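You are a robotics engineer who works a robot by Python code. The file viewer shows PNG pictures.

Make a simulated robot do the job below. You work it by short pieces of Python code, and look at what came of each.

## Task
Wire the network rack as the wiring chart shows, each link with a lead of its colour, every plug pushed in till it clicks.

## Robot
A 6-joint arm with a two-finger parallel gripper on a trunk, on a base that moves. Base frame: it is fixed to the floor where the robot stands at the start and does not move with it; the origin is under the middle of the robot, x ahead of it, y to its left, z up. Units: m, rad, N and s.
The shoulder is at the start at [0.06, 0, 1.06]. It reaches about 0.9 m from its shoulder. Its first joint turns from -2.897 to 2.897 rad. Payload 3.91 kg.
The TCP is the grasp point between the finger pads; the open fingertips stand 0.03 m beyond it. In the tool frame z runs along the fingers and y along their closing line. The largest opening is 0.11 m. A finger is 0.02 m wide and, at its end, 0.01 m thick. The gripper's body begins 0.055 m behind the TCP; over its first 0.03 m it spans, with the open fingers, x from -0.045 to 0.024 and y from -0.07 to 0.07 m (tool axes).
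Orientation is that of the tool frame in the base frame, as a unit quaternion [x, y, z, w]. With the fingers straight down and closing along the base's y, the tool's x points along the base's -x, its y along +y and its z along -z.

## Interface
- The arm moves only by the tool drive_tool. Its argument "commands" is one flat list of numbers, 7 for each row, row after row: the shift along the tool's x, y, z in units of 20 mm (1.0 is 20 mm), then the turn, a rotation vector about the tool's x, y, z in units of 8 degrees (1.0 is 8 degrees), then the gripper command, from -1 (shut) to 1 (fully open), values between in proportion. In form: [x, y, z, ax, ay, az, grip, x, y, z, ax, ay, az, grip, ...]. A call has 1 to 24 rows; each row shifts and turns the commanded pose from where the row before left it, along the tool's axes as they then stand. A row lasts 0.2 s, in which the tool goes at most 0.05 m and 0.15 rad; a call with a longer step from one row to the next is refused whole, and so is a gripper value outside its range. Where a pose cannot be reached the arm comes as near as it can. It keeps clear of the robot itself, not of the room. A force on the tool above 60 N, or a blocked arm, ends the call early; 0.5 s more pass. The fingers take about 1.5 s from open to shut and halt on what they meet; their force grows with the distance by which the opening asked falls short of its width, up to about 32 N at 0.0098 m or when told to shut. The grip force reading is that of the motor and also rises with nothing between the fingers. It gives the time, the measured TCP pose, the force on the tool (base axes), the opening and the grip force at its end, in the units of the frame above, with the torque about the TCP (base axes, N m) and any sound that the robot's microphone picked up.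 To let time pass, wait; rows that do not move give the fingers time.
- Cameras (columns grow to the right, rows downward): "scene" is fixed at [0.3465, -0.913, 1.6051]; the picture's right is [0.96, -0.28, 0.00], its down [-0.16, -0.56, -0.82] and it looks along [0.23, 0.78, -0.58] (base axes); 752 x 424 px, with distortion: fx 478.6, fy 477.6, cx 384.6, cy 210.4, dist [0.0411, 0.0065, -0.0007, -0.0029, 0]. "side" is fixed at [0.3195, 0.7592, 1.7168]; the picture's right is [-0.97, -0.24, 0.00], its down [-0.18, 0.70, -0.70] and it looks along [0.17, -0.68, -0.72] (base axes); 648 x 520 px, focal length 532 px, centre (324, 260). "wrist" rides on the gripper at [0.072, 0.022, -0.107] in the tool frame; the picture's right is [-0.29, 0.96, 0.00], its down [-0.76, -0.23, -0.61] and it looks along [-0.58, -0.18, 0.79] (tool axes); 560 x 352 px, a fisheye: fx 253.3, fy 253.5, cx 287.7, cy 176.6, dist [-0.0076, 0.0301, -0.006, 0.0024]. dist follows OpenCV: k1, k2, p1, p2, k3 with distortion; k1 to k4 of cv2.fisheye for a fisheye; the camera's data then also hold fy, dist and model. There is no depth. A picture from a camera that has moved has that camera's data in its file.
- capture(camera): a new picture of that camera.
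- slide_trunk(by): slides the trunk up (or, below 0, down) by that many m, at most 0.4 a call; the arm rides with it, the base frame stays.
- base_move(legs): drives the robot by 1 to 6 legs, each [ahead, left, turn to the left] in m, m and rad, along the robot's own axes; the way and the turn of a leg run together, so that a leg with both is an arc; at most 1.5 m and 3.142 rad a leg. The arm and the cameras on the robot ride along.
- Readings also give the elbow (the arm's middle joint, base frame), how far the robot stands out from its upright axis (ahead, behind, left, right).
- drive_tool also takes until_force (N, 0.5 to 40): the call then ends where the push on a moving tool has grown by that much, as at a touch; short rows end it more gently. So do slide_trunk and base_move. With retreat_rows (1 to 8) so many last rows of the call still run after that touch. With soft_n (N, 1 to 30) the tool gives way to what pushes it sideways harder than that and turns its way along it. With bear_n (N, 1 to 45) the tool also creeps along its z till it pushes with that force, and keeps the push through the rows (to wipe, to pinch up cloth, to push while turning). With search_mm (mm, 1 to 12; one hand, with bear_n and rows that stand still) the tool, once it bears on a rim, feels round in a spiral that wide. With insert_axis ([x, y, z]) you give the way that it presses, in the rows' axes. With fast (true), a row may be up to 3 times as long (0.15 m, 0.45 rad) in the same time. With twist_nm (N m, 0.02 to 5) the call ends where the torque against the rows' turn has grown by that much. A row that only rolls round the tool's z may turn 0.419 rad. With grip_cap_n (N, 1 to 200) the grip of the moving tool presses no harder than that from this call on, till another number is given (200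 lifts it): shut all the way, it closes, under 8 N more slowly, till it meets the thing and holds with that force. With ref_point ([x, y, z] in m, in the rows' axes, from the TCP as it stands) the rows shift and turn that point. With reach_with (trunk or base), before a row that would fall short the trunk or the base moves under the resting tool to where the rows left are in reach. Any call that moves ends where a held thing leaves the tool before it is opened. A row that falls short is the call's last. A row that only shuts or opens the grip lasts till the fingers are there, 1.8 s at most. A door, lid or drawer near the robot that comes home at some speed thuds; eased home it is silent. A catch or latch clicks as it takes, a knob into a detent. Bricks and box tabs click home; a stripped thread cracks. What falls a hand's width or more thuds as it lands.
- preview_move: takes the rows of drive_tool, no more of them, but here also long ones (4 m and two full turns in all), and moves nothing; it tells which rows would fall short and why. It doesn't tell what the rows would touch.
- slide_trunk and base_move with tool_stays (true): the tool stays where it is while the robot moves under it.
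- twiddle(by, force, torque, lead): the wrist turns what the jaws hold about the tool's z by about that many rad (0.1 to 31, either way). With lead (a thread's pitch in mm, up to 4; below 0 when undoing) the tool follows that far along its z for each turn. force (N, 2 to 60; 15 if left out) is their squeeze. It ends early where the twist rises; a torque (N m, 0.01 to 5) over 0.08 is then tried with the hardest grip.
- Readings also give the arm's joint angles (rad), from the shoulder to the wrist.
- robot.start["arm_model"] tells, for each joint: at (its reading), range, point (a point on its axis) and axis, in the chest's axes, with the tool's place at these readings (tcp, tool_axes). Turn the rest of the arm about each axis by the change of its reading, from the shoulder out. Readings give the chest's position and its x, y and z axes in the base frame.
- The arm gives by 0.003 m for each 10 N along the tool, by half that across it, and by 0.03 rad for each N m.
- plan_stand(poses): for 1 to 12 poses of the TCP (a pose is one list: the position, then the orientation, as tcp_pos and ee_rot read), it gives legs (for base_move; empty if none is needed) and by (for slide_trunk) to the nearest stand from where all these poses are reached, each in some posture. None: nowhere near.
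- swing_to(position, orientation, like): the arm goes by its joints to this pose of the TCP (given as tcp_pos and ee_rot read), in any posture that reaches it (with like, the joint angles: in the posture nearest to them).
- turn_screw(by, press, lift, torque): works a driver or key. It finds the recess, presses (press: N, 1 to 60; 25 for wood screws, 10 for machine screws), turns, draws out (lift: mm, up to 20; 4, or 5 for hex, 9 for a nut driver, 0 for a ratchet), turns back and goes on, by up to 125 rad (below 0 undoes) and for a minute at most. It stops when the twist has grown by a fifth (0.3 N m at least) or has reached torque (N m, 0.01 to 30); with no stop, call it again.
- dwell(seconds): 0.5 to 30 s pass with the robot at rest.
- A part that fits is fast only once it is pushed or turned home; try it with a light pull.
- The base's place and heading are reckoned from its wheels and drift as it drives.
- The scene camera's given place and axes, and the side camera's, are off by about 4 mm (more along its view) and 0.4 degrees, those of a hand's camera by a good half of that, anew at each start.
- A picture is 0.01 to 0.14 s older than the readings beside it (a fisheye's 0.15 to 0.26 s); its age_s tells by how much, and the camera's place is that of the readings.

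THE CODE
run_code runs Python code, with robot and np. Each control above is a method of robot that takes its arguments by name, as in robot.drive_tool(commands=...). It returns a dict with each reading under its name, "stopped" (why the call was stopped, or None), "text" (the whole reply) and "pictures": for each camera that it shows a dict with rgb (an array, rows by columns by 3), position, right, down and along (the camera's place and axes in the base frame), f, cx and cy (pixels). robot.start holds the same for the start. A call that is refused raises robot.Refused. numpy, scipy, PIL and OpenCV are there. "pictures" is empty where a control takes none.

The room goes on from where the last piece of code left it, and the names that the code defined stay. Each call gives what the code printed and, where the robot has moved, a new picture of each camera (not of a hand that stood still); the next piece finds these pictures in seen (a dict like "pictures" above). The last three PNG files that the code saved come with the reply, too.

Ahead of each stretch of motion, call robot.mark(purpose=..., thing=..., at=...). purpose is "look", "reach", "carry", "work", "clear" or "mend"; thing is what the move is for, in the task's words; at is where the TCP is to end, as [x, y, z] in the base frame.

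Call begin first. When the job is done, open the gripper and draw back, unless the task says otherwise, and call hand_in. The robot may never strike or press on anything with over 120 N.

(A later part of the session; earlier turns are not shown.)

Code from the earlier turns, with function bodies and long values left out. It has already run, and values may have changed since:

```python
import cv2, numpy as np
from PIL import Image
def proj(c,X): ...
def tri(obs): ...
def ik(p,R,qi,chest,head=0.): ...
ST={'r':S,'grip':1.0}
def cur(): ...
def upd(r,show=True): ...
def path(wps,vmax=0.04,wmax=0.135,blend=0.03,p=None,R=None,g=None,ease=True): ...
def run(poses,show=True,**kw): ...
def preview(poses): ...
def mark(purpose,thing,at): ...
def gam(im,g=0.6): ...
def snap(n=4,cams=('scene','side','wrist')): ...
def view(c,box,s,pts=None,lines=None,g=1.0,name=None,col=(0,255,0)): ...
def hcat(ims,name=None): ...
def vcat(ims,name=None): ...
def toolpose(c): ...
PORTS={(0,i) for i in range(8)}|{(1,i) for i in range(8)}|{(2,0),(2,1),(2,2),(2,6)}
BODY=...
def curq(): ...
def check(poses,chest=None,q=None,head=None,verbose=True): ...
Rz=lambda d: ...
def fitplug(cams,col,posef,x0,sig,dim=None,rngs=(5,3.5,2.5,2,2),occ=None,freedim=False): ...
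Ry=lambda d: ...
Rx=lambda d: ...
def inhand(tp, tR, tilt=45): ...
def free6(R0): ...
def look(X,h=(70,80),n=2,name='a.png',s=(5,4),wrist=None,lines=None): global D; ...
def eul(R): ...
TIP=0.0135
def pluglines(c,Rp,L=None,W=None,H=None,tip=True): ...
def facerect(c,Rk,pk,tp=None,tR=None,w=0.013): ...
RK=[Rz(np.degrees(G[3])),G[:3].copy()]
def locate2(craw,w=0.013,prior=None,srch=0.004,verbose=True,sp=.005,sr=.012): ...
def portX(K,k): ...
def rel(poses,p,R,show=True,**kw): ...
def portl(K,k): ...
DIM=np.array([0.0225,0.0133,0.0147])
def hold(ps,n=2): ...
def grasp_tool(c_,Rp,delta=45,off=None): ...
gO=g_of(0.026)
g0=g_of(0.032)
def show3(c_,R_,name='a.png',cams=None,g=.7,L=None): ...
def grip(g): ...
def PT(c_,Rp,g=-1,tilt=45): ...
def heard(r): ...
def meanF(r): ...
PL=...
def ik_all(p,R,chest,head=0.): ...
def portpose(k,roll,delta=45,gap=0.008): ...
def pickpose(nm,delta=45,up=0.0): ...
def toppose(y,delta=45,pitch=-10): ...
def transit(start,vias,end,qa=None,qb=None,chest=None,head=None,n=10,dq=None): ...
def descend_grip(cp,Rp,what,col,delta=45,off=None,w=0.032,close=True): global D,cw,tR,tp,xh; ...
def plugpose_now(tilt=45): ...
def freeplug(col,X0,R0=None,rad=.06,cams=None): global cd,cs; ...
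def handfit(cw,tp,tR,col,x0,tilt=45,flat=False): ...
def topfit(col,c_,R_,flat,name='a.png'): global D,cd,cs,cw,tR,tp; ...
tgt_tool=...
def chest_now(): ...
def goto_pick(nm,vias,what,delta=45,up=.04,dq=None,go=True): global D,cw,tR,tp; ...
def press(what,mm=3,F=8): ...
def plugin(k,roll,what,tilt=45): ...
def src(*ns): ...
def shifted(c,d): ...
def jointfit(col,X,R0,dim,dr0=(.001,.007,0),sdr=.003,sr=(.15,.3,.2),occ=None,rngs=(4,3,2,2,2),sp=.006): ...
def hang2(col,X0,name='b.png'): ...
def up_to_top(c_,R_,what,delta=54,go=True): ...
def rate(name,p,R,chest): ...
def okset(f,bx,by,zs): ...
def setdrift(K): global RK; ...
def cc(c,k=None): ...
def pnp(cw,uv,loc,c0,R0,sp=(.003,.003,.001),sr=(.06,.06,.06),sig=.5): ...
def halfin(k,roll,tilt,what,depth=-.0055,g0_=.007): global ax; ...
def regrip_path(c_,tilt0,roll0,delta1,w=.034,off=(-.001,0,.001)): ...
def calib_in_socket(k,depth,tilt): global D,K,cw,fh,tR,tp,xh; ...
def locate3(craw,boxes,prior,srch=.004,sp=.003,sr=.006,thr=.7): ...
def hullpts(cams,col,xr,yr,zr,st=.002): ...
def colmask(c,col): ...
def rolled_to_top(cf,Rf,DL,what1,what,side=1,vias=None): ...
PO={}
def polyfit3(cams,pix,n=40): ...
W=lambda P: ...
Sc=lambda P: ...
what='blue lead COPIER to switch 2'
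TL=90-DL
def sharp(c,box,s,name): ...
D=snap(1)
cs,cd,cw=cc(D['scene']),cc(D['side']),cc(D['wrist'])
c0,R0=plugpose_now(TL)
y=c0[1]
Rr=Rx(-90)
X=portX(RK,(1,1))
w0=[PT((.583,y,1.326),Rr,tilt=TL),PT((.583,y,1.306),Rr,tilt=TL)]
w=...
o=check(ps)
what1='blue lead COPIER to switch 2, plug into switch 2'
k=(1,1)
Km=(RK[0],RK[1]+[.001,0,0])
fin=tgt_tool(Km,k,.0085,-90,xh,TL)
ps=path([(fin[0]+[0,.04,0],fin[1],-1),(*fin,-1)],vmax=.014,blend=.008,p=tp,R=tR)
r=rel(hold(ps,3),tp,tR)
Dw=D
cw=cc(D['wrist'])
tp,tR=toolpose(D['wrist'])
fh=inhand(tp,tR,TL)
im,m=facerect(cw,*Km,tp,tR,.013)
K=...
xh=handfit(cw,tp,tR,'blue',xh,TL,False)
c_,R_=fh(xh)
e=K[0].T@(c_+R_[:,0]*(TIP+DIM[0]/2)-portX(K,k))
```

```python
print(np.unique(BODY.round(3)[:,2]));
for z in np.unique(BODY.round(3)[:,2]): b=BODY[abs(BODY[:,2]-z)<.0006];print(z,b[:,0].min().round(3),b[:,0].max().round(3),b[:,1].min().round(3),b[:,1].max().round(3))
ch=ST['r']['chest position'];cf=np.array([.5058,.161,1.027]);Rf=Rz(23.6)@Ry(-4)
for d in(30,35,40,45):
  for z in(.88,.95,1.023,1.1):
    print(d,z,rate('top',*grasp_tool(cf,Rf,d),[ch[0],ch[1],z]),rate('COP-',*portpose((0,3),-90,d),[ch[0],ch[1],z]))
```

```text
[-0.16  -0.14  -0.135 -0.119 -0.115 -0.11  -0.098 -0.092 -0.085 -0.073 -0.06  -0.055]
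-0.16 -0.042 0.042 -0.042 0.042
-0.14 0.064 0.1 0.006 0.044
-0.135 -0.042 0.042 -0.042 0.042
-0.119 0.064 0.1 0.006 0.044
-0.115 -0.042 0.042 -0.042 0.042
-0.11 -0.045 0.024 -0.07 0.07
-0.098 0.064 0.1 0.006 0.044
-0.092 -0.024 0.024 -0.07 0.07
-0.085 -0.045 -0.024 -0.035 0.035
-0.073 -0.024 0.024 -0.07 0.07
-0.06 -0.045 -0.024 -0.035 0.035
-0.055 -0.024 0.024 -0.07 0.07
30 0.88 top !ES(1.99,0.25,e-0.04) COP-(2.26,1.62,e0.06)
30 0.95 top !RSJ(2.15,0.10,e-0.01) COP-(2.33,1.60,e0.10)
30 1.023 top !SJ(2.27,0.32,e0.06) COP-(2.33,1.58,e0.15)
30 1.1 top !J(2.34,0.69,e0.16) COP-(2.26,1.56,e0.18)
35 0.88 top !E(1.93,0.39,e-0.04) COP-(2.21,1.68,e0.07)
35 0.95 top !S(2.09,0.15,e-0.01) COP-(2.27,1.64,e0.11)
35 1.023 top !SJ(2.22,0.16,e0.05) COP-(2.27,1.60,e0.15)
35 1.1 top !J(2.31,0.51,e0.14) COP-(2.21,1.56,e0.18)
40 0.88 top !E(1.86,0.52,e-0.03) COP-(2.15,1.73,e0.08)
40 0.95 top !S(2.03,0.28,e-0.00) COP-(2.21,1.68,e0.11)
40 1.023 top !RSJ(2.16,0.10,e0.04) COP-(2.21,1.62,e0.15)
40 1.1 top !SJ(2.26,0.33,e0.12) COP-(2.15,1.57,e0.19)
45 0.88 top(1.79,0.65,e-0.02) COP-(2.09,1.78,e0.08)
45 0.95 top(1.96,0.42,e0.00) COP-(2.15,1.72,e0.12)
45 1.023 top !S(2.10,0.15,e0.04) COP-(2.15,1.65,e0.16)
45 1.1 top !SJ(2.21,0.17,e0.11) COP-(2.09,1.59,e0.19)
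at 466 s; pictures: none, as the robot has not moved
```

```python
DL=45;TL=45;p,R=cur();pg,Rg=grasp_tool(cf,Rf,DL,np.zeros(3));pre=pg+[0,0,.035]-Rf[:,0]*.008;dz=.08
s1=(p-R[:,2]*.045,R,gO);s2=(p-R[:,2]*.075+[0,.005,.004],R,gO);qa=check(path([s1,s2],g=gO),verbose=False)['Q'][-1]
wps=[s1]+transit(s2,[(.372,.252,1.03),(.41,.215,1.13)],(pre+[0,0,dz],Rg,g0),qa=qa)
ps=path(wps,g=gO,vmax=.033,wmax=.14,blend=.015);o=check(ps);preview(ps)
ch=np.array(ST['r']['chest position'])-[0,0,dz];o2=check([(pre,Rg,g0),(pg,Rg,g0)],q=o['Q'][-1],chest=ch)
print(np.array([inhand(p_,R_,38)([0,0,0,0])[0] for p_,R_,g_ in ps[:12]]).round(3))
```

```text
{'n': 19, 'err': np.float64(0.0), 'elbx': np.float64(-0.022), 'step': array([0.12, 0.1 , 0.06, 0.12, 0.14, 0.13]), 'marg': array([1.62, 1.08, 0.76, 1.74, 0.13, 1.83]), 'q': array([-0.35, -0.15,  1.89,  0.06,  0.56, -0.08]), 'minq5': np.float64(0.46), 'clr': {('rack', 'fing'): (0.015, 0), ('table', 'body'): (0.027, 0)}}
19 every row is in reach
{'n': 2, 'err': np.float64(0.0), 'elbx': np.float64(-0.021), 'step': array([0.  , 0.06, 0.06, 0.01, 0.12, 0.01]), 'marg': array([2.51, 1.31, 0.7 , 2.79, 1.45, 2.91]), 'q': array([-0.36, -0.1 ,  1.95,  0.08,  0.44, -0.1 ]), 'minq5': np.float64(0.34), 'clr': {('rack', 'fing'): (0.002, 1)}}
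[[0.417 0.175 0.945]
 [0.399 0.201 0.945]
 [0.385 0.224 0.95 ]
 [0.384 0.227 0.963]
 [0.384 0.227 0.975]
 [0.385 0.229 0.983]
 [0.385 0.23  0.993]
 [0.386 0.233 1.003]
 [0.387 0.234 1.013]
 [0.392 0.232 1.024]
 [0.396 0.23  1.036]
 [0.402 0.228 1.05 ]]
at 466 s; pictures: scene, wrist, side
```

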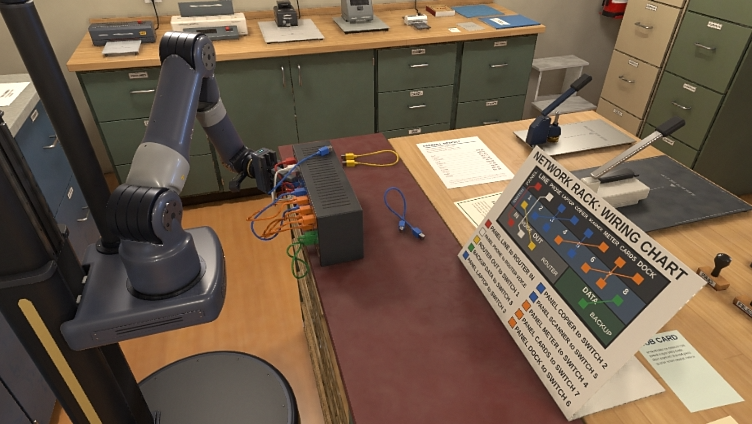

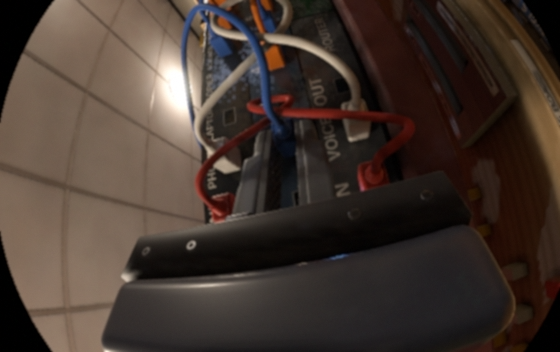

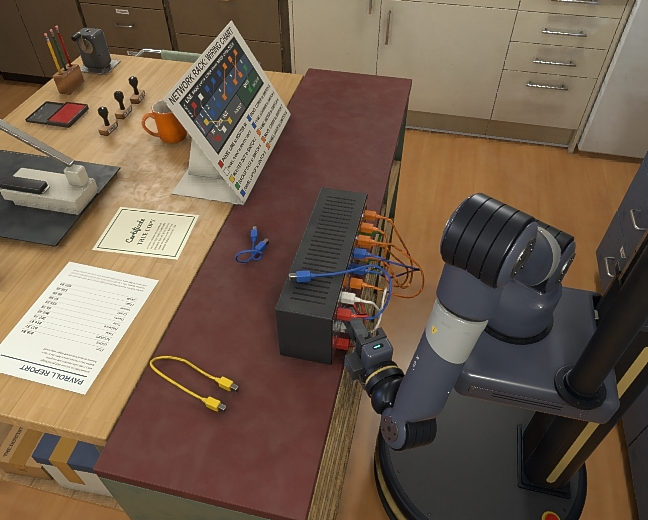

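```python
s2=(p-R[:,2]*.078+[0,.011,.004],R,gO)
wps=[s1]+transit(s2,[(.372,.26,1.03),(.41,.22,1.13)],(pre+[0,0,dz],Rg,g0),qa=qa)
ps=path(wps,g=gO,vmax=.033,wmax=.14,blend=.015);preview(ps)
mark('clear',what1,s2[0]);grip(gO)
mark('reach',what+', second plug',pg);r=run(ps)
if not r['stopped'] and np.linalg.norm(cur()[0]-pre-[0,0,dz])<.006:
    r=upd(robot.slide_trunk(by=-dz));upd(robot.dwell(seconds=.5),False);print(r['chest position'])
    c2,R2=topfit('blue',cf,Rf,False)
```

```text
19 every row is in reach
t 468.3 p [0.4096 0.1857 0.9455] F [0.2, -0.4, 0.6] w 0.0257 gf 0.1 q [-1.091, 0.948, 0.0, 1.766, -1.148, 1.775, 1.182] | stop: None ['mean force: [-0.03, 0.29, -0.47]', "joints allow a turn about the tool's z of: [1.745, -4.189]"]
t 473.1 p [0.4752 0.1472 1.1589] F [0.7, -0.4, -0.2] w 0.0314 gf 0.1 q [-0.353, -0.162, 0.0, 1.899, 0.07, 0.548, -0.082] | stop: None ["joints allow a turn about the tool's z of: [2.967, -2.967]"]
t 474.6 p [0.4739 0.1476 1.0788] F [0.0, 0.0, -0.3] w 0.0314 gf 0.0 q [-0.353, -0.164, 0.0, 1.901, 0.072, 0.548, -0.084] | stop: None []
[0.0514, -0.0004, 0.944]
top fit [0.5053 0.162  1.028 ] [21.5  1.   1.3] shift [-0.0005  0.001   0.001 ] 0.14 [55, 12, 22]
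at 475 s; pictures: scene, wrist, side, a.png
```

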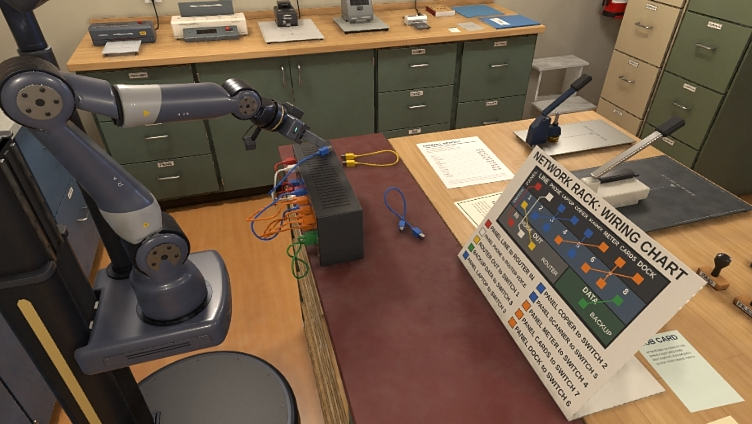

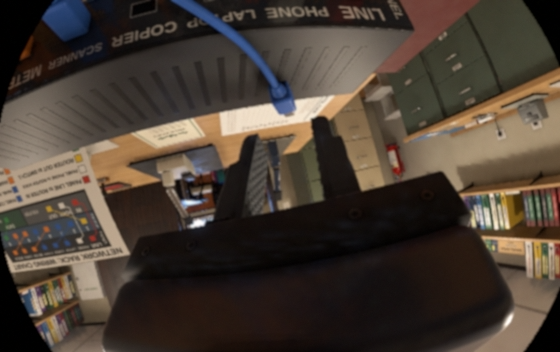

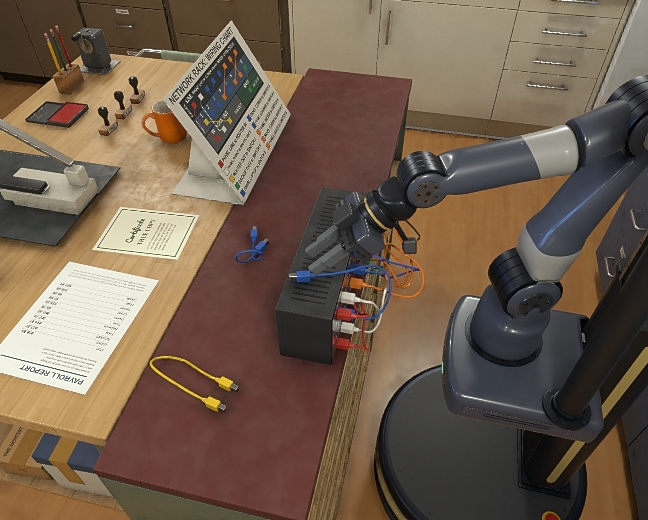

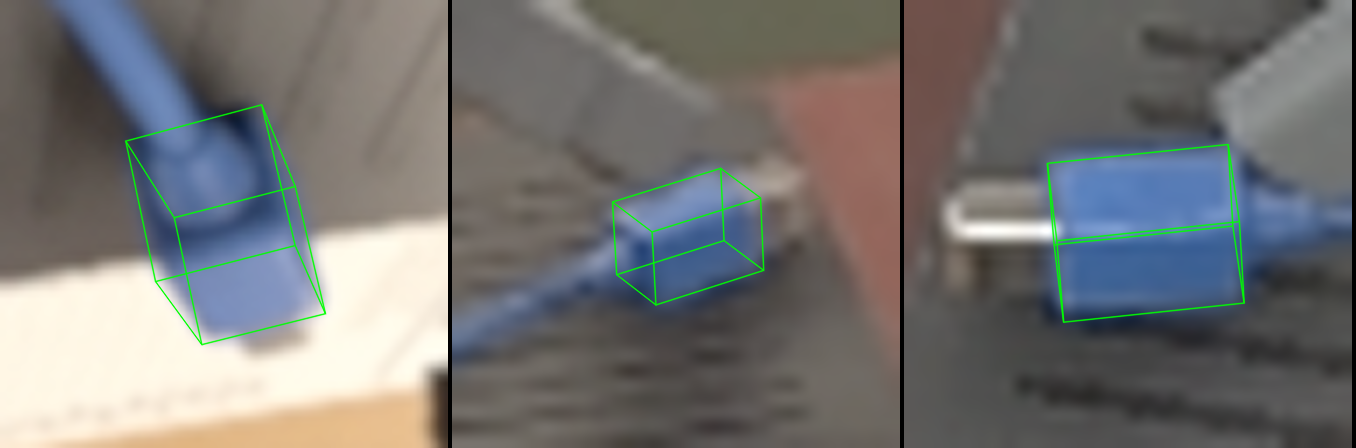

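```python
what2='blue lead COPIER to switch 2, plug into COPIER';k=(0,3)
r=descend_grip(np.array([.5058,.162,1.0275]),Rz(22.5)@Ry(-2),what2,'blue',delta=DL)
d=snap(3,('wrist',));xh=handfit(cc(d['wrist']),*toolpose(d['wrist']),'blue',xh,TL)
c0,R0=plugpose_now(TL);X=portX(RK,k)
s0=PT(c0+[-.006,-.002,.02],R0@Ry(5),tilt=TL);qa=ik(s0[0],s0[1],curq(),*chest_now())[0]
e0=PT((X[0]-.040,X[1]+.001,X[2]+.016),RK[0]@Rx(-90),tilt=TL)
wps=transit(s0,[(.44,.135,1.085),(.39,.112,1.055)],e0,qa=qa)
ps=path(wps,vmax=.026,wmax=.135,blend=.012);o=check(ps);preview(ps)
print(np.array([inhand(p_,R_,TL)(xh)[0] for p_,R_,g_ in ps]).round(3))
```

```text
{('rack', 'fing'): (0.005, 3)} 0.0
t 476.2 p [0.4851 0.1541 1.05  ] F [0.2, -0.8, -0.5] w 0.0314 gf 0.0 q [-0.374, -0.091, 0.0, 1.92, 0.012, 0.489, -0.017] | stop: None ["joints allow a turn about the tool's z of: [2.967, -2.967]"]
t 477.0 p [0.485  0.1553 1.0487] F [0.5, 0.8, -0.3] w 0.0129 gf 32.0 q [-0.38, -0.091, 0.0, 1.92, -0.014, 0.489, 0.017] | stop: None ['mean force: [-0.03, -0.08, 0.19]', "joints allow a turn about the tool's z of: [2.967, -2.967]"]
xh [-0.     -0.0019 -0.0001  0.    ] edge bias px -0.27 14
{'n': 15, 'err': np.float64(0.0), 'elbx': np.float64(-0.013), 'step': array([0.09, 0.08, 0.06, 0.17, 0.16, 0.12]), 'marg': array([1.75, 1.31, 0.51, 1.55, 0.25, 2.04]), 'q': array([-1.11,  0.37,  2.14, -1.31,  1.76,  0.97]), 'minq5': np.float64(0.51), 'clr': {('rack', 'fing'): (0.016, 0)}}
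15 every row is in reach
[[0.502 0.162 1.038]
 [0.486 0.154 1.05 ]
 [0.469 0.142 1.055]
 [0.455 0.132 1.057]
 [0.443 0.123 1.051]
 [0.433 0.115 1.046]
 [0.424 0.107 1.042]
 [0.416 0.1   1.039]
 [0.41  0.095 1.037]
 [0.408 0.092 1.032]
 [0.407 0.089 1.028]
 [0.405 0.088 1.024]
 [0.404 0.087 1.02 ]
 [0.402 0.086 1.011]
 [0.401 0.085 1.005]]
at 477 s; pictures: scene, wrist, side
```

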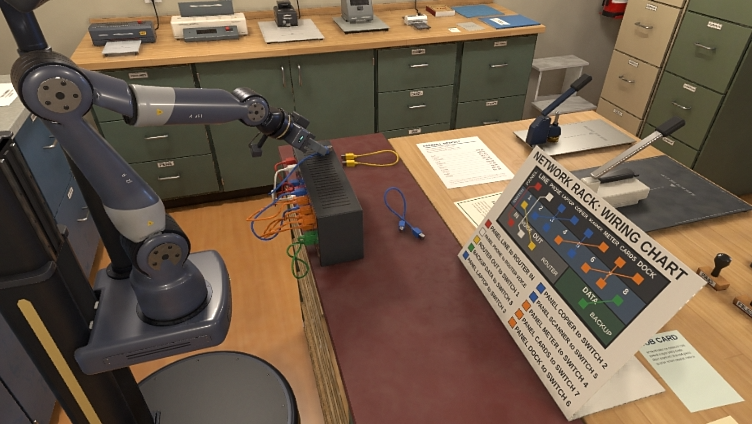

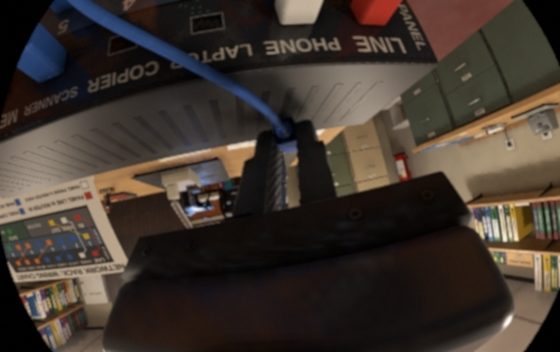

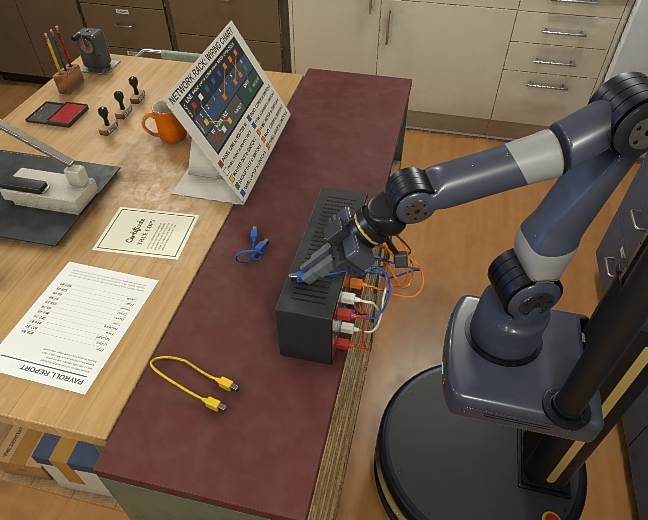

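```python
wps=transit(s0,[(.437,.135,1.088),(.382,.112,1.057)],e0,qa=qa)
ps=path(wps,vmax=.026,wmax=.135,blend=.012);o=check(ps);preview(ps)
mark('carry',what2,e0[0]);r=run(hold(ps,3));print(meanF(r))
look(np.array([.42,.12,.98]),h=(50,45),s=(6,5),n=4);cw=cc(D['wrist']);tp,tR=toolpose(D['wrist']);fh=inhand(tp,tR,TL)
K=locate2(D['wrist'],w=.0128)
im,m=facerect(cw,*K,tp,tR,.013);Image.fromarray(gam(im,.6)).save('b.png')
```

```text
{'n': 15, 'err': np.float64(0.0), 'elbx': np.float64(-0.016), 'step': array([0.09, 0.09, 0.06, 0.17, 0.15, 0.12]), 'marg': array([1.75, 1.3 , 0.51, 1.55, 0.25, 2.04]), 'q': array([-1.11,  0.37,  2.14, -1.31,  1.76,  0.97]), 'minq5': np.float64(0.51), 'clr': {('rack', 'fing'): (0.016, 0)}}
15 every row is in reach
t 480.7 p [0.3783 0.1082 1.0056] F [-0.6, 0.2, -0.6] w 0.0129 gf 32.0 q [-1.107, 0.363, 0.0, 2.145, -1.314, 1.751, 0.955] | stop: None ['mean force: [0.08, -0.11, 0.05]', "joints allow a turn about the tool's z of: [1.92, -3.84]"]
[ 0.08 -0.11  0.05]
boxes (243, 135, 343, 225) (292, 229, 417, 342) second starts at 604
patches 5 shift [0.0016 0.001  0.0002] rot [-0.0007 -0.0133 -0.0087] med px 0.05
at 481 s; pictures: scene, wrist, side, a.png, b.png
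```

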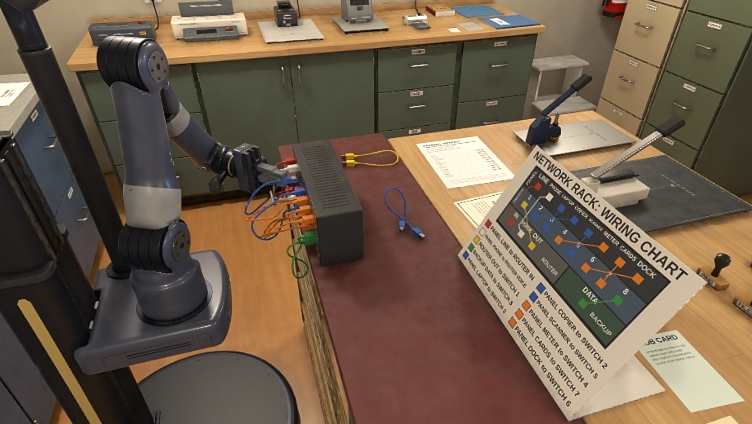

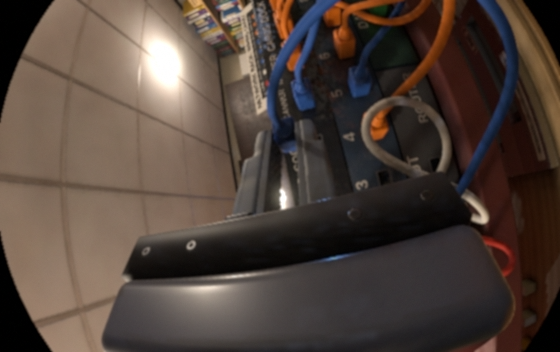

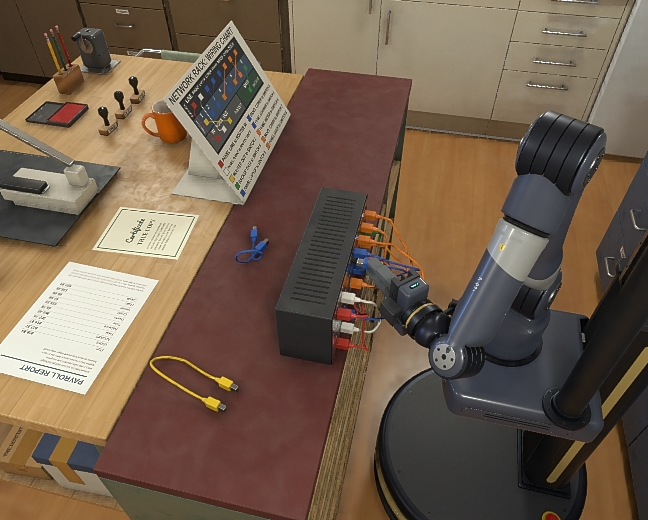

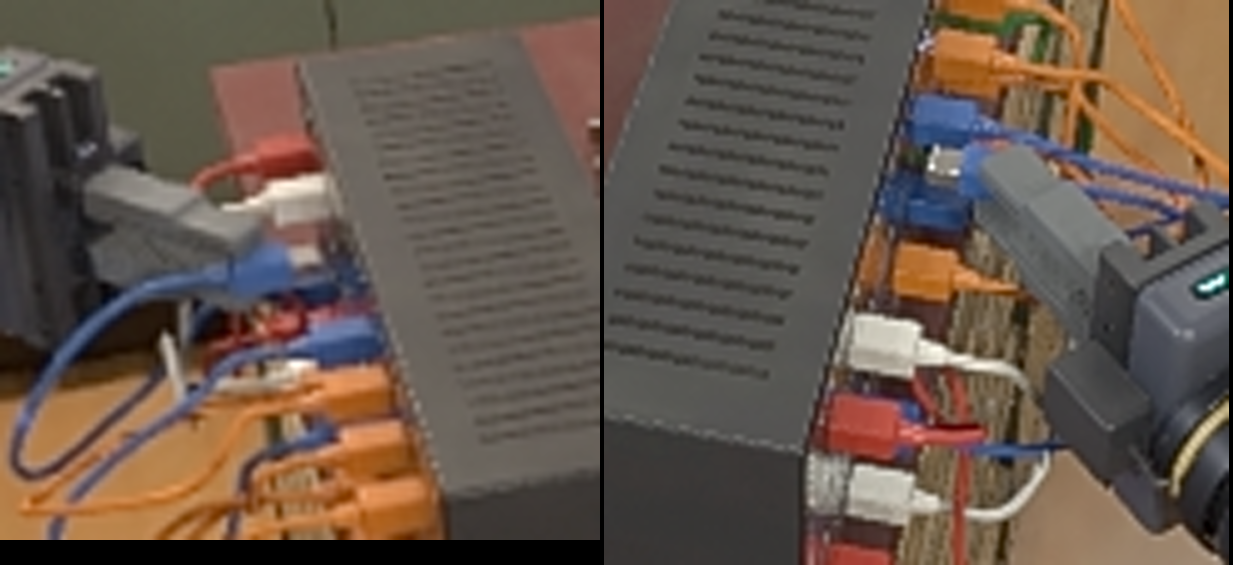

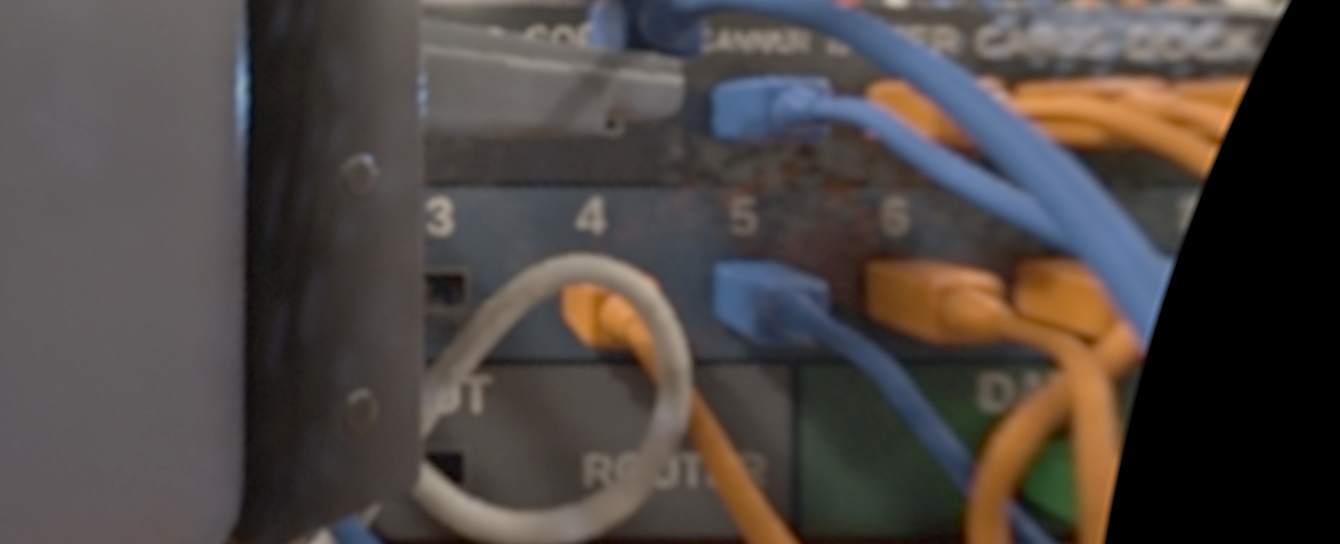

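```python
BX=[(566,192,618,244),(720,192,770,244),(872,192,920,244),(426,192,466,244),(715,20,812,60),(578,445,630,495),(776,372,822,470),(976,366,1020,418)]
K=locate3(D['wrist'],BX,K);xh=handfit(cw,tp,tR,'blue',xh,TL,False)
fin=tgt_tool(K,k,.007,-90,xh,TL);ps=path([(fin[0]+[-.004,0,.004],fin[1],-1),(*fin,-1)],vmax=.012,blend=.006,p=tp,R=tR)
mark('carry',what2,fin[0]);r=rel(hold(ps,3),tp,tR);print(meanF(r))
Dw=snap(4,('wrist',));tp,tR=toolpose(Dw['wrist']);cw=cc(Dw['wrist']);fh=inhand(tp,tR,TL)
K=locate3(Dw['wrist'],BX+[(530,20,660,60)],K);xh=handfit(cw,tp,tR,'blue',xh,TL,False)
c_,R_=fh(xh);e=K[0].T@(c_+R_[:,0]*(TIP+DIM[0]/2)-portX(K,k));print('tip-port',e,eul(K[0].T@R_))
u=proj(cw,c_)[0];view(cw,(u[0]-45,u[1]-45,u[0]+50,u[1]+35),6,g=.55,lines=pluglines(c_,R_,*DIM,tip=False)+[portl(K,k_) for k_ in PORTS],name='b.png')
if abs(e[1])<.003 and abs(e[2])<.003 and e[0]<-.003:
    ok=plugin(k,-90,what2,TL);print(ok);look(np.array([.42,.12,.98]),h=(50,45),s=(6,5),n=4)
```

```text
scores [0.98, 0.92, 0.91, 0.94, 0.97, 0.45, 0.7, 0.73] used 6 shift [ 0.0001  0.0001 -0.0001] rot [ 0.0007 -0.0023  0.0016] res px [ 0.03  0.09  0.05 -0.14  1.01  0.25 -0.09 -0.05 -0.1   0.04 -0.17 -0.19]
xh [-0.     -0.0024 -0.0004  0.    ] edge bias px 0.38 16
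t 482.0 p [0.3888 0.1099 0.9893] F [0.7, -0.3, -0.1] w 0.0129 gf 31.6 q [-1.073, 0.438, 0.0, 2.133, -1.33, 1.733, 1.026] | stop: None ['mean force: [0.0, -0.27, -0.27]', "joints allow a turn about the tool's z of: [1.92, -4.014]"]
[ 0.   -0.27 -0.27]
scores [0.49, 0.94, 0.9, 0.92, 0.77, 0.51, 0.21, 0.6, 0.11] used 3 shift [-0.002  -0.0017  0.001 ] rot [-0.0082 -0.0003 -0.0004] res px [-0.47  0.15  0.47 -0.11  0.02 -0.03]
xh [-0.     -0.0026 -0.0005  0.    ] edge bias px 0.71 18
tip-port [-0.0054  0.0007 -0.0001] [  0.1   0.3 -89.7]
t 484.3 p [0.4037 0.1096 0.9889] F [2.7, -0.6, 1.4] w 0.0129 gf 32.0 q [-1.031, 0.454, 0.0, 2.114, -1.372, 1.717, 1.019] | stop: stopped in row 9: the force on the tool changed by as much as was asked; the commanded pose now lies on the row's line, as far along as the tool got ["joints allow a turn about the tool's z of: [1.92, -4.014]", 'heard: snap', "stopped in row 9: the force on the tool changed by as much as was asked; the commanded pose now lies on the row's line, as far along as the tool got"]
short of home 0.0036 [-0.03, -0.03, 0.19]
pull 0.0012 F [ 5.52  0.43 -1.91] moved [ 0.      0.     -0.0002] [] None
True
boxes (243, 135, 343, 225) (292, 229, 417, 342) second starts at 604
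at 485 s; pictures: scene, wrist, side, b.png, a.png
```

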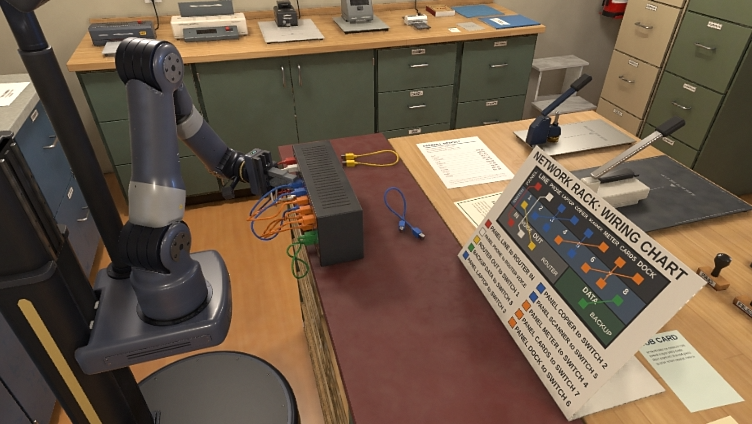

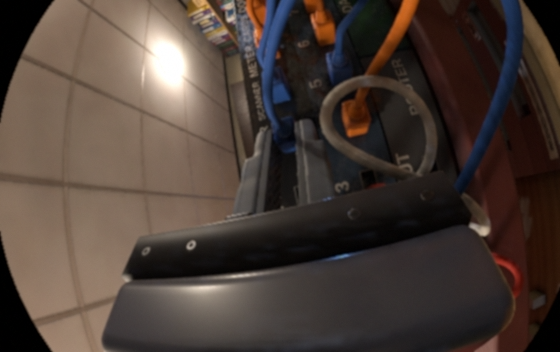

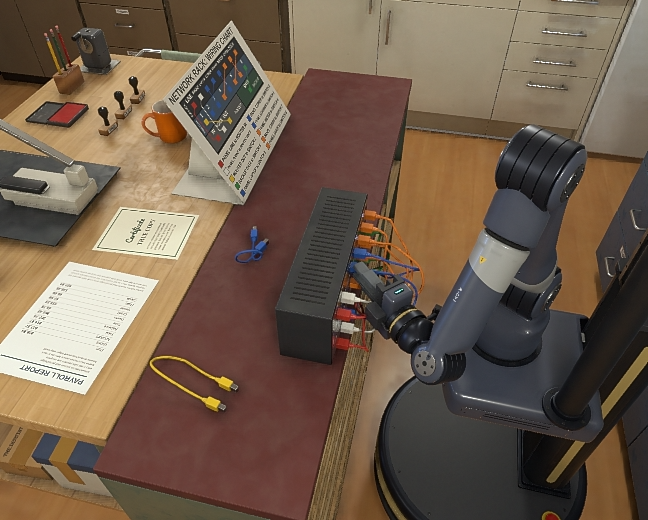

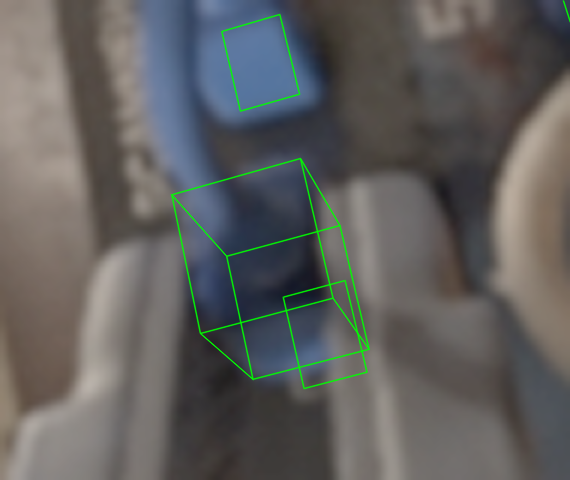

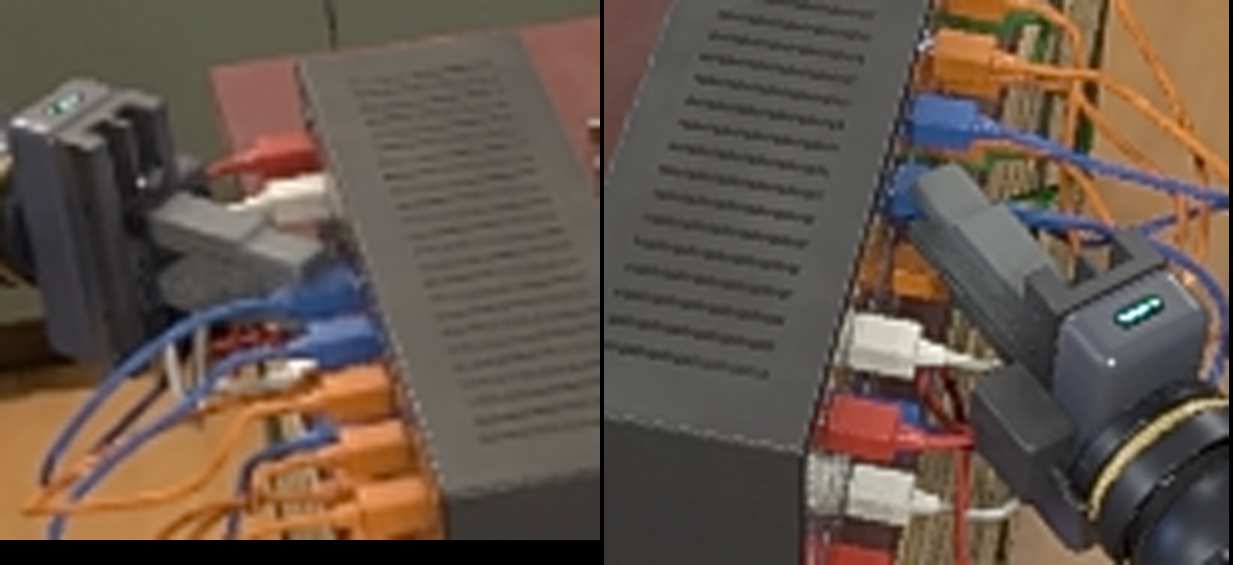

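```python
D=snap(8,('scene','side'));cs,cd=cc(D['scene']),cc(D['side'])
ims=[]
for nm,col,us,ud,yw in(('y1','yellow',(349,156.5),(212,404),168),('y2','yellow',(350,163),(225.5,385),162),('B1','blue',(416.5,232.5),(254,234),-58),('B2','blue',(402,225),(261,246),-115)):
    X,e=tri([(cs,np.array(us,float)),(cd,np.array(ud,float))]);f6=free6(Rz(yw))
    x,o=fitplug([cs,cd],col,f6,[*X,0,0,0],[.003]*3+([.03,.03,.2] if col=='yellow' else [.25]*3),rngs=(2.5,2.5,2,2));c_,R_=f6(x);PO[nm]=(c_,R_);print(nm,c_,eul(R_),round(o['med'],2),o['n'],e)
    PL[nm]=(tuple(c_[:2]),float(eul(R_)[0]))
    ims.append(vcat([view(c,(u[0]-13,u[1]-13,u[0]+13,u[1]+13),11,g=.8) for c,u in((cs,proj(cs,c_)[0]),(cd,proj(cd,c_)[0]))]))
hcat(ims,'b.png')
for st in((.085,.24),(.085,.21),(.07,.21)):
    ch=np.array([*st,1.14]);print(st,[ (nm,d,ik_all(*pickpose(nm,d),ch)[0].round(2)) for nm in('y1','y2') for d in(50,)])
    for z in(.9,.96,1.02,1.14):print('  ',z,rate('SW1-',*portpose((1,0),-90,50),[*st,z]),rate('top',*toppose(.16,38,0),[*st,z]),rate('OUT',*portpose((2,2),0,38),[*st,z]))
```

```text
y1 [0.6123 0.3624 0.891 ] [166.6   0.    0.5] 0.18 [9, 26] [0.469  0.8268]
y2 [0.6061 0.32   0.89  ] [163.8  -0.2   0.5] 0.12 [12, 24] [0.0516 0.06  ]
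B1 [ 0.6849 -0.0512  0.8894] [-69.8  -0.5   9.8] 0.05 [13, 17] [0.2787 0.2974]
B2 [ 0.6564 -0.0163  0.891 ] [-111.7  -11.9    3.6] 0.14 [12, 18] [0.3504 0.3973]
(0.085, 0.24) [('y1', 50, array([-0.14,  1.31,  0.78,  0.24,  1.71, -2.81])), ('y2', 50, array([-0.06,  1.28,  0.86,  0.22,  1.67, -2.85]))]
   0.9 SW1-(2.46,1.65,e0.09) top !E(2.00,0.70,e-0.07) OUT(2.38,0.84,e-0.01)
   0.96 SW1-(2.48,1.59,e0.17) top !E(2.15,0.54,e-0.06) OUT(2.49,0.74,e0.03)
   1.02 SW1-(2.43,1.54,e0.22) top(2.28,0.38,e-0.02) OUT !F(2.56,0.78,e0.10)
   1.14 SW1-(2.21,1.49,e0.28) top(2.44,0.57,e0.13) OUT(2.48,1.15,e0.22)
(0.085, 0.21) [('y1', 50, array([-0.19,  1.33,  0.75,  0.27,  1.72, -2.77])), ('y2', 50, array([-0.11,  1.28,  0.84,  0.25,  1.67, -2.81]))]
   0.9 SW1-(2.39,1.70,e0.10) top !E(2.02,0.65,e-0.09) OUT(2.43,0.76,e-0.05)
   0.96 SW1-(2.40,1.62,e0.15) top !E(2.17,0.46,e-0.08) OUT !F(2.55,0.66,e0.01)
   1.02 SW1-(2.37,1.54,e0.20) top !ES(2.30,0.27,e-0.04) OUT !F(2.63,0.77,e0.10)
   1.14 SW1-(2.16,1.47,e0.25) top !J(2.47,0.55,e0.13) OUT(2.54,1.29,e0.27)
(0.07, 0.21) [('y1', 50, array([-0.19,  1.37,  0.65,  0.27,  1.77, -2.76])), ('y2', 50, array([-0.11,  1.32,  0.75,  0.25,  1.72, -2.8 ]))]
   0.9 SW1-(2.37,1.67,e0.11) top !E(1.99,0.62,e-0.08) OUT !E(2.41,0.68,e-0.05)
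   0.96 SW1-(2.38,1.61,e0.16) top !E(2.14,0.43,e-0.06) OUT(2.53,0.60,e0.01)
   1.02 SW1-(2.34,1.56,e0.21) top !S(2.27,0.25,e-0.02) OUT !F(2.60,0.74,e0.11)
   1.14 SW1-(2.14,1.50,e0.27) top !J(2.43,0.53,e0.14) OUT(2.52,1.27,e0.28)
at 485 s; pictures: b.png
```

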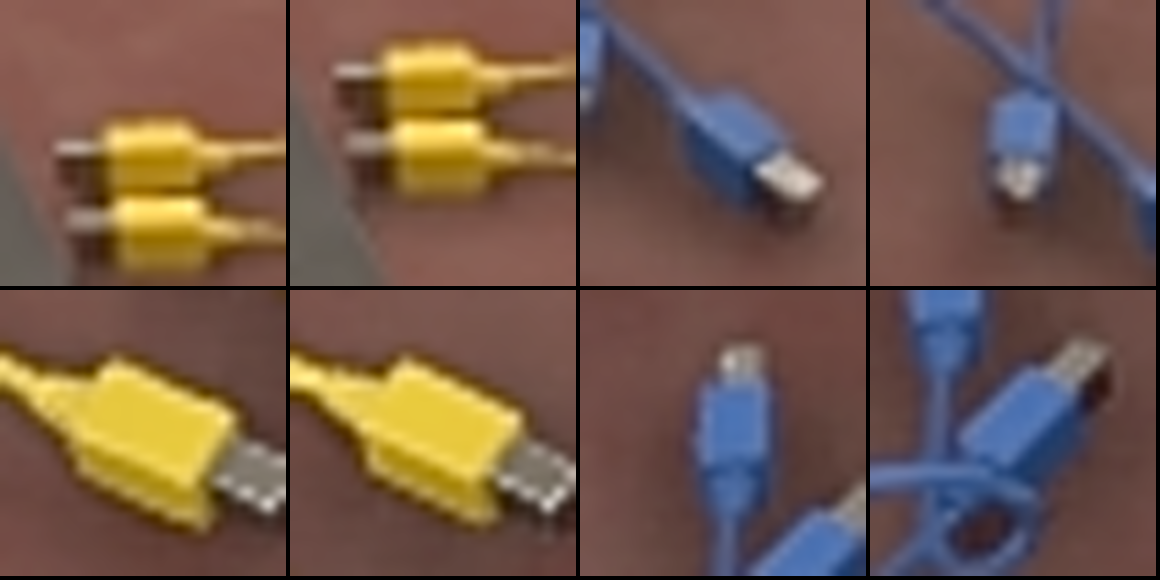

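```python
what='yellow lead OUT to switch 1';p,R=cur();e=p-R[:,2]*.036
mark('clear',what2,e);grip(gO);r=run(path([(e,R,gO)],vmax=.022))
DL=50;TL=90-DL;mark('reach',what,pickpose('y2',DL)[0])
r=upd(robot.slide_trunk(by=.195))
if not r['stopped']:
    r=upd(robot.base_move(legs=[[0.034,0.22,-0.008]]));print(r['robot x, y, heading'],r['chest position'])
    goto_pick('y2',[(.50,.36,1.15),(.61,.335,1.06)],what,delta=DL,go=False)
```

```text
t 487.2 p [0.4032 0.1079 0.9889] F [-2.2, 0.5, 0.1] w 0.0257 gf 0.0 q [-1.028, 0.452, 0.0, 2.115, -1.374, 1.717, 1.018] | stop: None ['mean force: [-0.51, 0.06, 0.28]', "joints allow a turn about the tool's z of: [1.92, -4.014]"]
t 488.2 p [0.3748 0.1342 0.9894] F [0.8, -0.5, 0.1] w 0.0257 gf 0.0 q [-1.154, 0.476, 0.0, 2.08, -1.272, 1.792, 1.026] | stop: None ["joints allow a turn about the tool's z of: [1.92, -4.014]"]
t 491.2 p [0.3761 0.1346 1.1838] F [0.1, 0.3, -0.3] w 0.0257 gf 0.1 q [-1.152, 0.476, 0.0, 2.08, -1.272, 1.792, 1.026] | stop: None []
t 492.9 p [0.4093 0.3432 1.1844] F [0.0, -0.2, 0.0] w 0.0257 gf 0.1 q [-1.148, 0.471, 0.0, 2.084, -1.274, 1.791, 1.025] | stop: None []
[0.0836, 0.2102, 0.006] [0.0824, 0.2137, 1.1376]
{'n': 28, 'err': np.float64(0.0), 'elbx': np.float64(0.124), 'step': array([0.06, 0.07, 0.09, 0.06, 0.01, 0.15]), 'marg': array([1.75, 0.83, 0.62, 1.61, 0.22, 0.21]), 'q': array([-0.09,  1.23,  0.81,  0.25,  1.76, -2.79]), 'minq5': np.float64(1.65), 'clr': {}}
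at grasp [-0.1   1.28  0.83  0.25  1.68 -2.81] {('table', 'fing'): (0.001, 0)} 0.0
NOT RUN
at 493 s; pictures: scene, wrist, side
```

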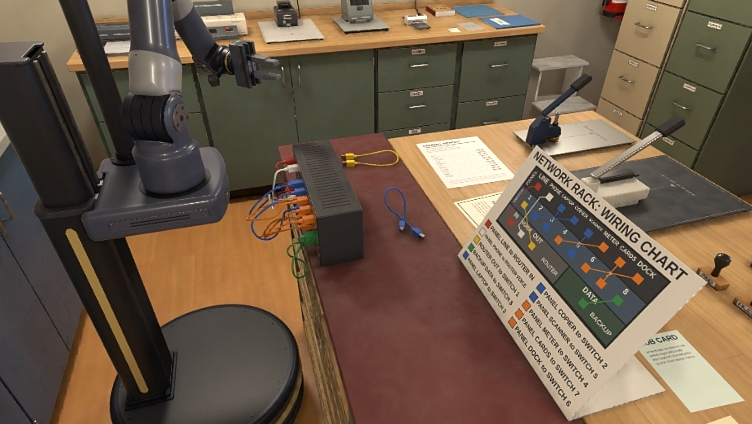

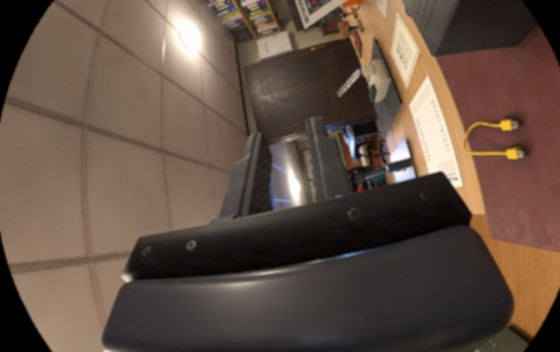

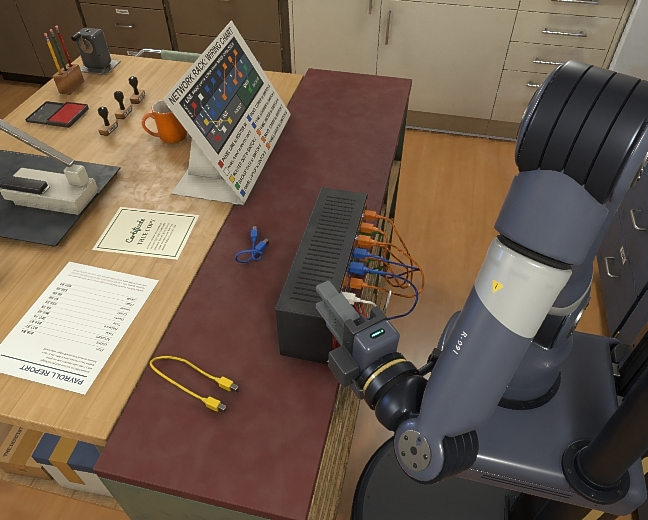

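```python
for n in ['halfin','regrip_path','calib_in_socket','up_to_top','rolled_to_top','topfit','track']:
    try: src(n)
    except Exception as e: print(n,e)
D=snap(2)
Image.fromarray(cv2.resize(D['scene']['rgb'],None,fx=2,fy=2,interpolation=cv2.INTER_CUBIC)).save('a.png')
Image.fromarray(cv2.resize(D['side']['rgb'],None,fx=2,fy=2,interpolation=cv2.INTER_CUBIC)).save('b.png')
Image.fromarray(cv2.resize(D['wrist']['rgb'],None,fx=2,fy=2,interpolation=cv2.INTER_CUBIC)).save('c.png')
```

```text
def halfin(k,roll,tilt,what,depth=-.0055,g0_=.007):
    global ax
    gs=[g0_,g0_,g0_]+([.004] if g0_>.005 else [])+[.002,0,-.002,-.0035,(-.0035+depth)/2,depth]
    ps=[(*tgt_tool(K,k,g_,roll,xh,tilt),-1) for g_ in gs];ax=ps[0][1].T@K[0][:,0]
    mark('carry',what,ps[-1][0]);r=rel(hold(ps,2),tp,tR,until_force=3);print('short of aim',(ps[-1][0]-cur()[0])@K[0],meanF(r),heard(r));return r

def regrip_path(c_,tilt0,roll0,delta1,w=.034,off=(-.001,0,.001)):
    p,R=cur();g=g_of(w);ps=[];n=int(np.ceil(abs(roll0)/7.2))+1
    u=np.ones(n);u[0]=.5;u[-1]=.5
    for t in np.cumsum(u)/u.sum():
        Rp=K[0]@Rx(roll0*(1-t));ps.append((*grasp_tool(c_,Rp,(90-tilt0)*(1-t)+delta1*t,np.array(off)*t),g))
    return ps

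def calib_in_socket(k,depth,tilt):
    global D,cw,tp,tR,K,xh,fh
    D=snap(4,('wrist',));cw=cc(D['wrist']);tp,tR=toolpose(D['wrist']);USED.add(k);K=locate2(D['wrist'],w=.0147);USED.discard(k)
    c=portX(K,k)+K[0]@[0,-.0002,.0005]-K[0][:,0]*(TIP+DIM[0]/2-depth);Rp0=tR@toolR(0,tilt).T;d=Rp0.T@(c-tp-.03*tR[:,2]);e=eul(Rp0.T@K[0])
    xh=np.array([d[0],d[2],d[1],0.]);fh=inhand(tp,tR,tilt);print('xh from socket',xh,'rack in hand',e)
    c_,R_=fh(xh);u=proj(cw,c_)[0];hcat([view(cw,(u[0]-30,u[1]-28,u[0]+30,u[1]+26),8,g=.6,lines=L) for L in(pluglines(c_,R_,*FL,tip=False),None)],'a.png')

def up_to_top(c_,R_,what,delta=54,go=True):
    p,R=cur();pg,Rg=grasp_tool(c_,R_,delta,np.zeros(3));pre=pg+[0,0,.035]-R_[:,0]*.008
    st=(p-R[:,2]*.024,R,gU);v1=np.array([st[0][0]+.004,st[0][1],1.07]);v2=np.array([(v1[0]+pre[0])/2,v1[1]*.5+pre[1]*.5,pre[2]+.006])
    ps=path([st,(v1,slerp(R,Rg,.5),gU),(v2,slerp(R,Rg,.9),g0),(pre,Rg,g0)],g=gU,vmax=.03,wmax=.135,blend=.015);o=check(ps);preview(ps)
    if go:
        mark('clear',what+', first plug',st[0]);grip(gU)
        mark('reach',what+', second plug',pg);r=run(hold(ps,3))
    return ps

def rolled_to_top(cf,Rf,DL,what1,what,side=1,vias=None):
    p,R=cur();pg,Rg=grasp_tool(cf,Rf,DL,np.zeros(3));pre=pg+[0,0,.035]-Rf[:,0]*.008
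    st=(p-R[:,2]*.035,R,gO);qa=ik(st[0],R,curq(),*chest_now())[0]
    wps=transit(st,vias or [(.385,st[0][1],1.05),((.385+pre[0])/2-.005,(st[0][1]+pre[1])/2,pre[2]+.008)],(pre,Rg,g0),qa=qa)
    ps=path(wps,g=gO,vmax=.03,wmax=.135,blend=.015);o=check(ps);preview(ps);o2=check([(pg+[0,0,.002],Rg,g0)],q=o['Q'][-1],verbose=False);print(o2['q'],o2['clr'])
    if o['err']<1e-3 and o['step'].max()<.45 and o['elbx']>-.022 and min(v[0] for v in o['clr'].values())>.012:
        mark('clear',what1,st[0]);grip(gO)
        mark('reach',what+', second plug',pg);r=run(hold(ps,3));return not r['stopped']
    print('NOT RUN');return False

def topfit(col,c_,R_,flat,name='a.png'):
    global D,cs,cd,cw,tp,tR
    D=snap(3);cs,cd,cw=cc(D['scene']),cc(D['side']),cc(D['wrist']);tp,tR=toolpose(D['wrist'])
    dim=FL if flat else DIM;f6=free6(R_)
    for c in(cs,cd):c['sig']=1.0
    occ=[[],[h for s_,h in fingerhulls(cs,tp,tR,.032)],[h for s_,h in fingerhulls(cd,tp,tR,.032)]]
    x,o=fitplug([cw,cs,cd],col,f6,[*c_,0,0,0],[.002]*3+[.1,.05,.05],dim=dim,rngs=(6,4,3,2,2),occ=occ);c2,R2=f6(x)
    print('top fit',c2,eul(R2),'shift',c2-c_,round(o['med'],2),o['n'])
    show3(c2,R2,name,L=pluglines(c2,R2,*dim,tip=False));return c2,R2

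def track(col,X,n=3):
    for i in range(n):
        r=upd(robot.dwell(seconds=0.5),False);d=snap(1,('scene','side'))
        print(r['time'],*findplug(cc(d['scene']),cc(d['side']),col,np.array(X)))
at 493 s; pictures: a.png, b.png, c.png
```

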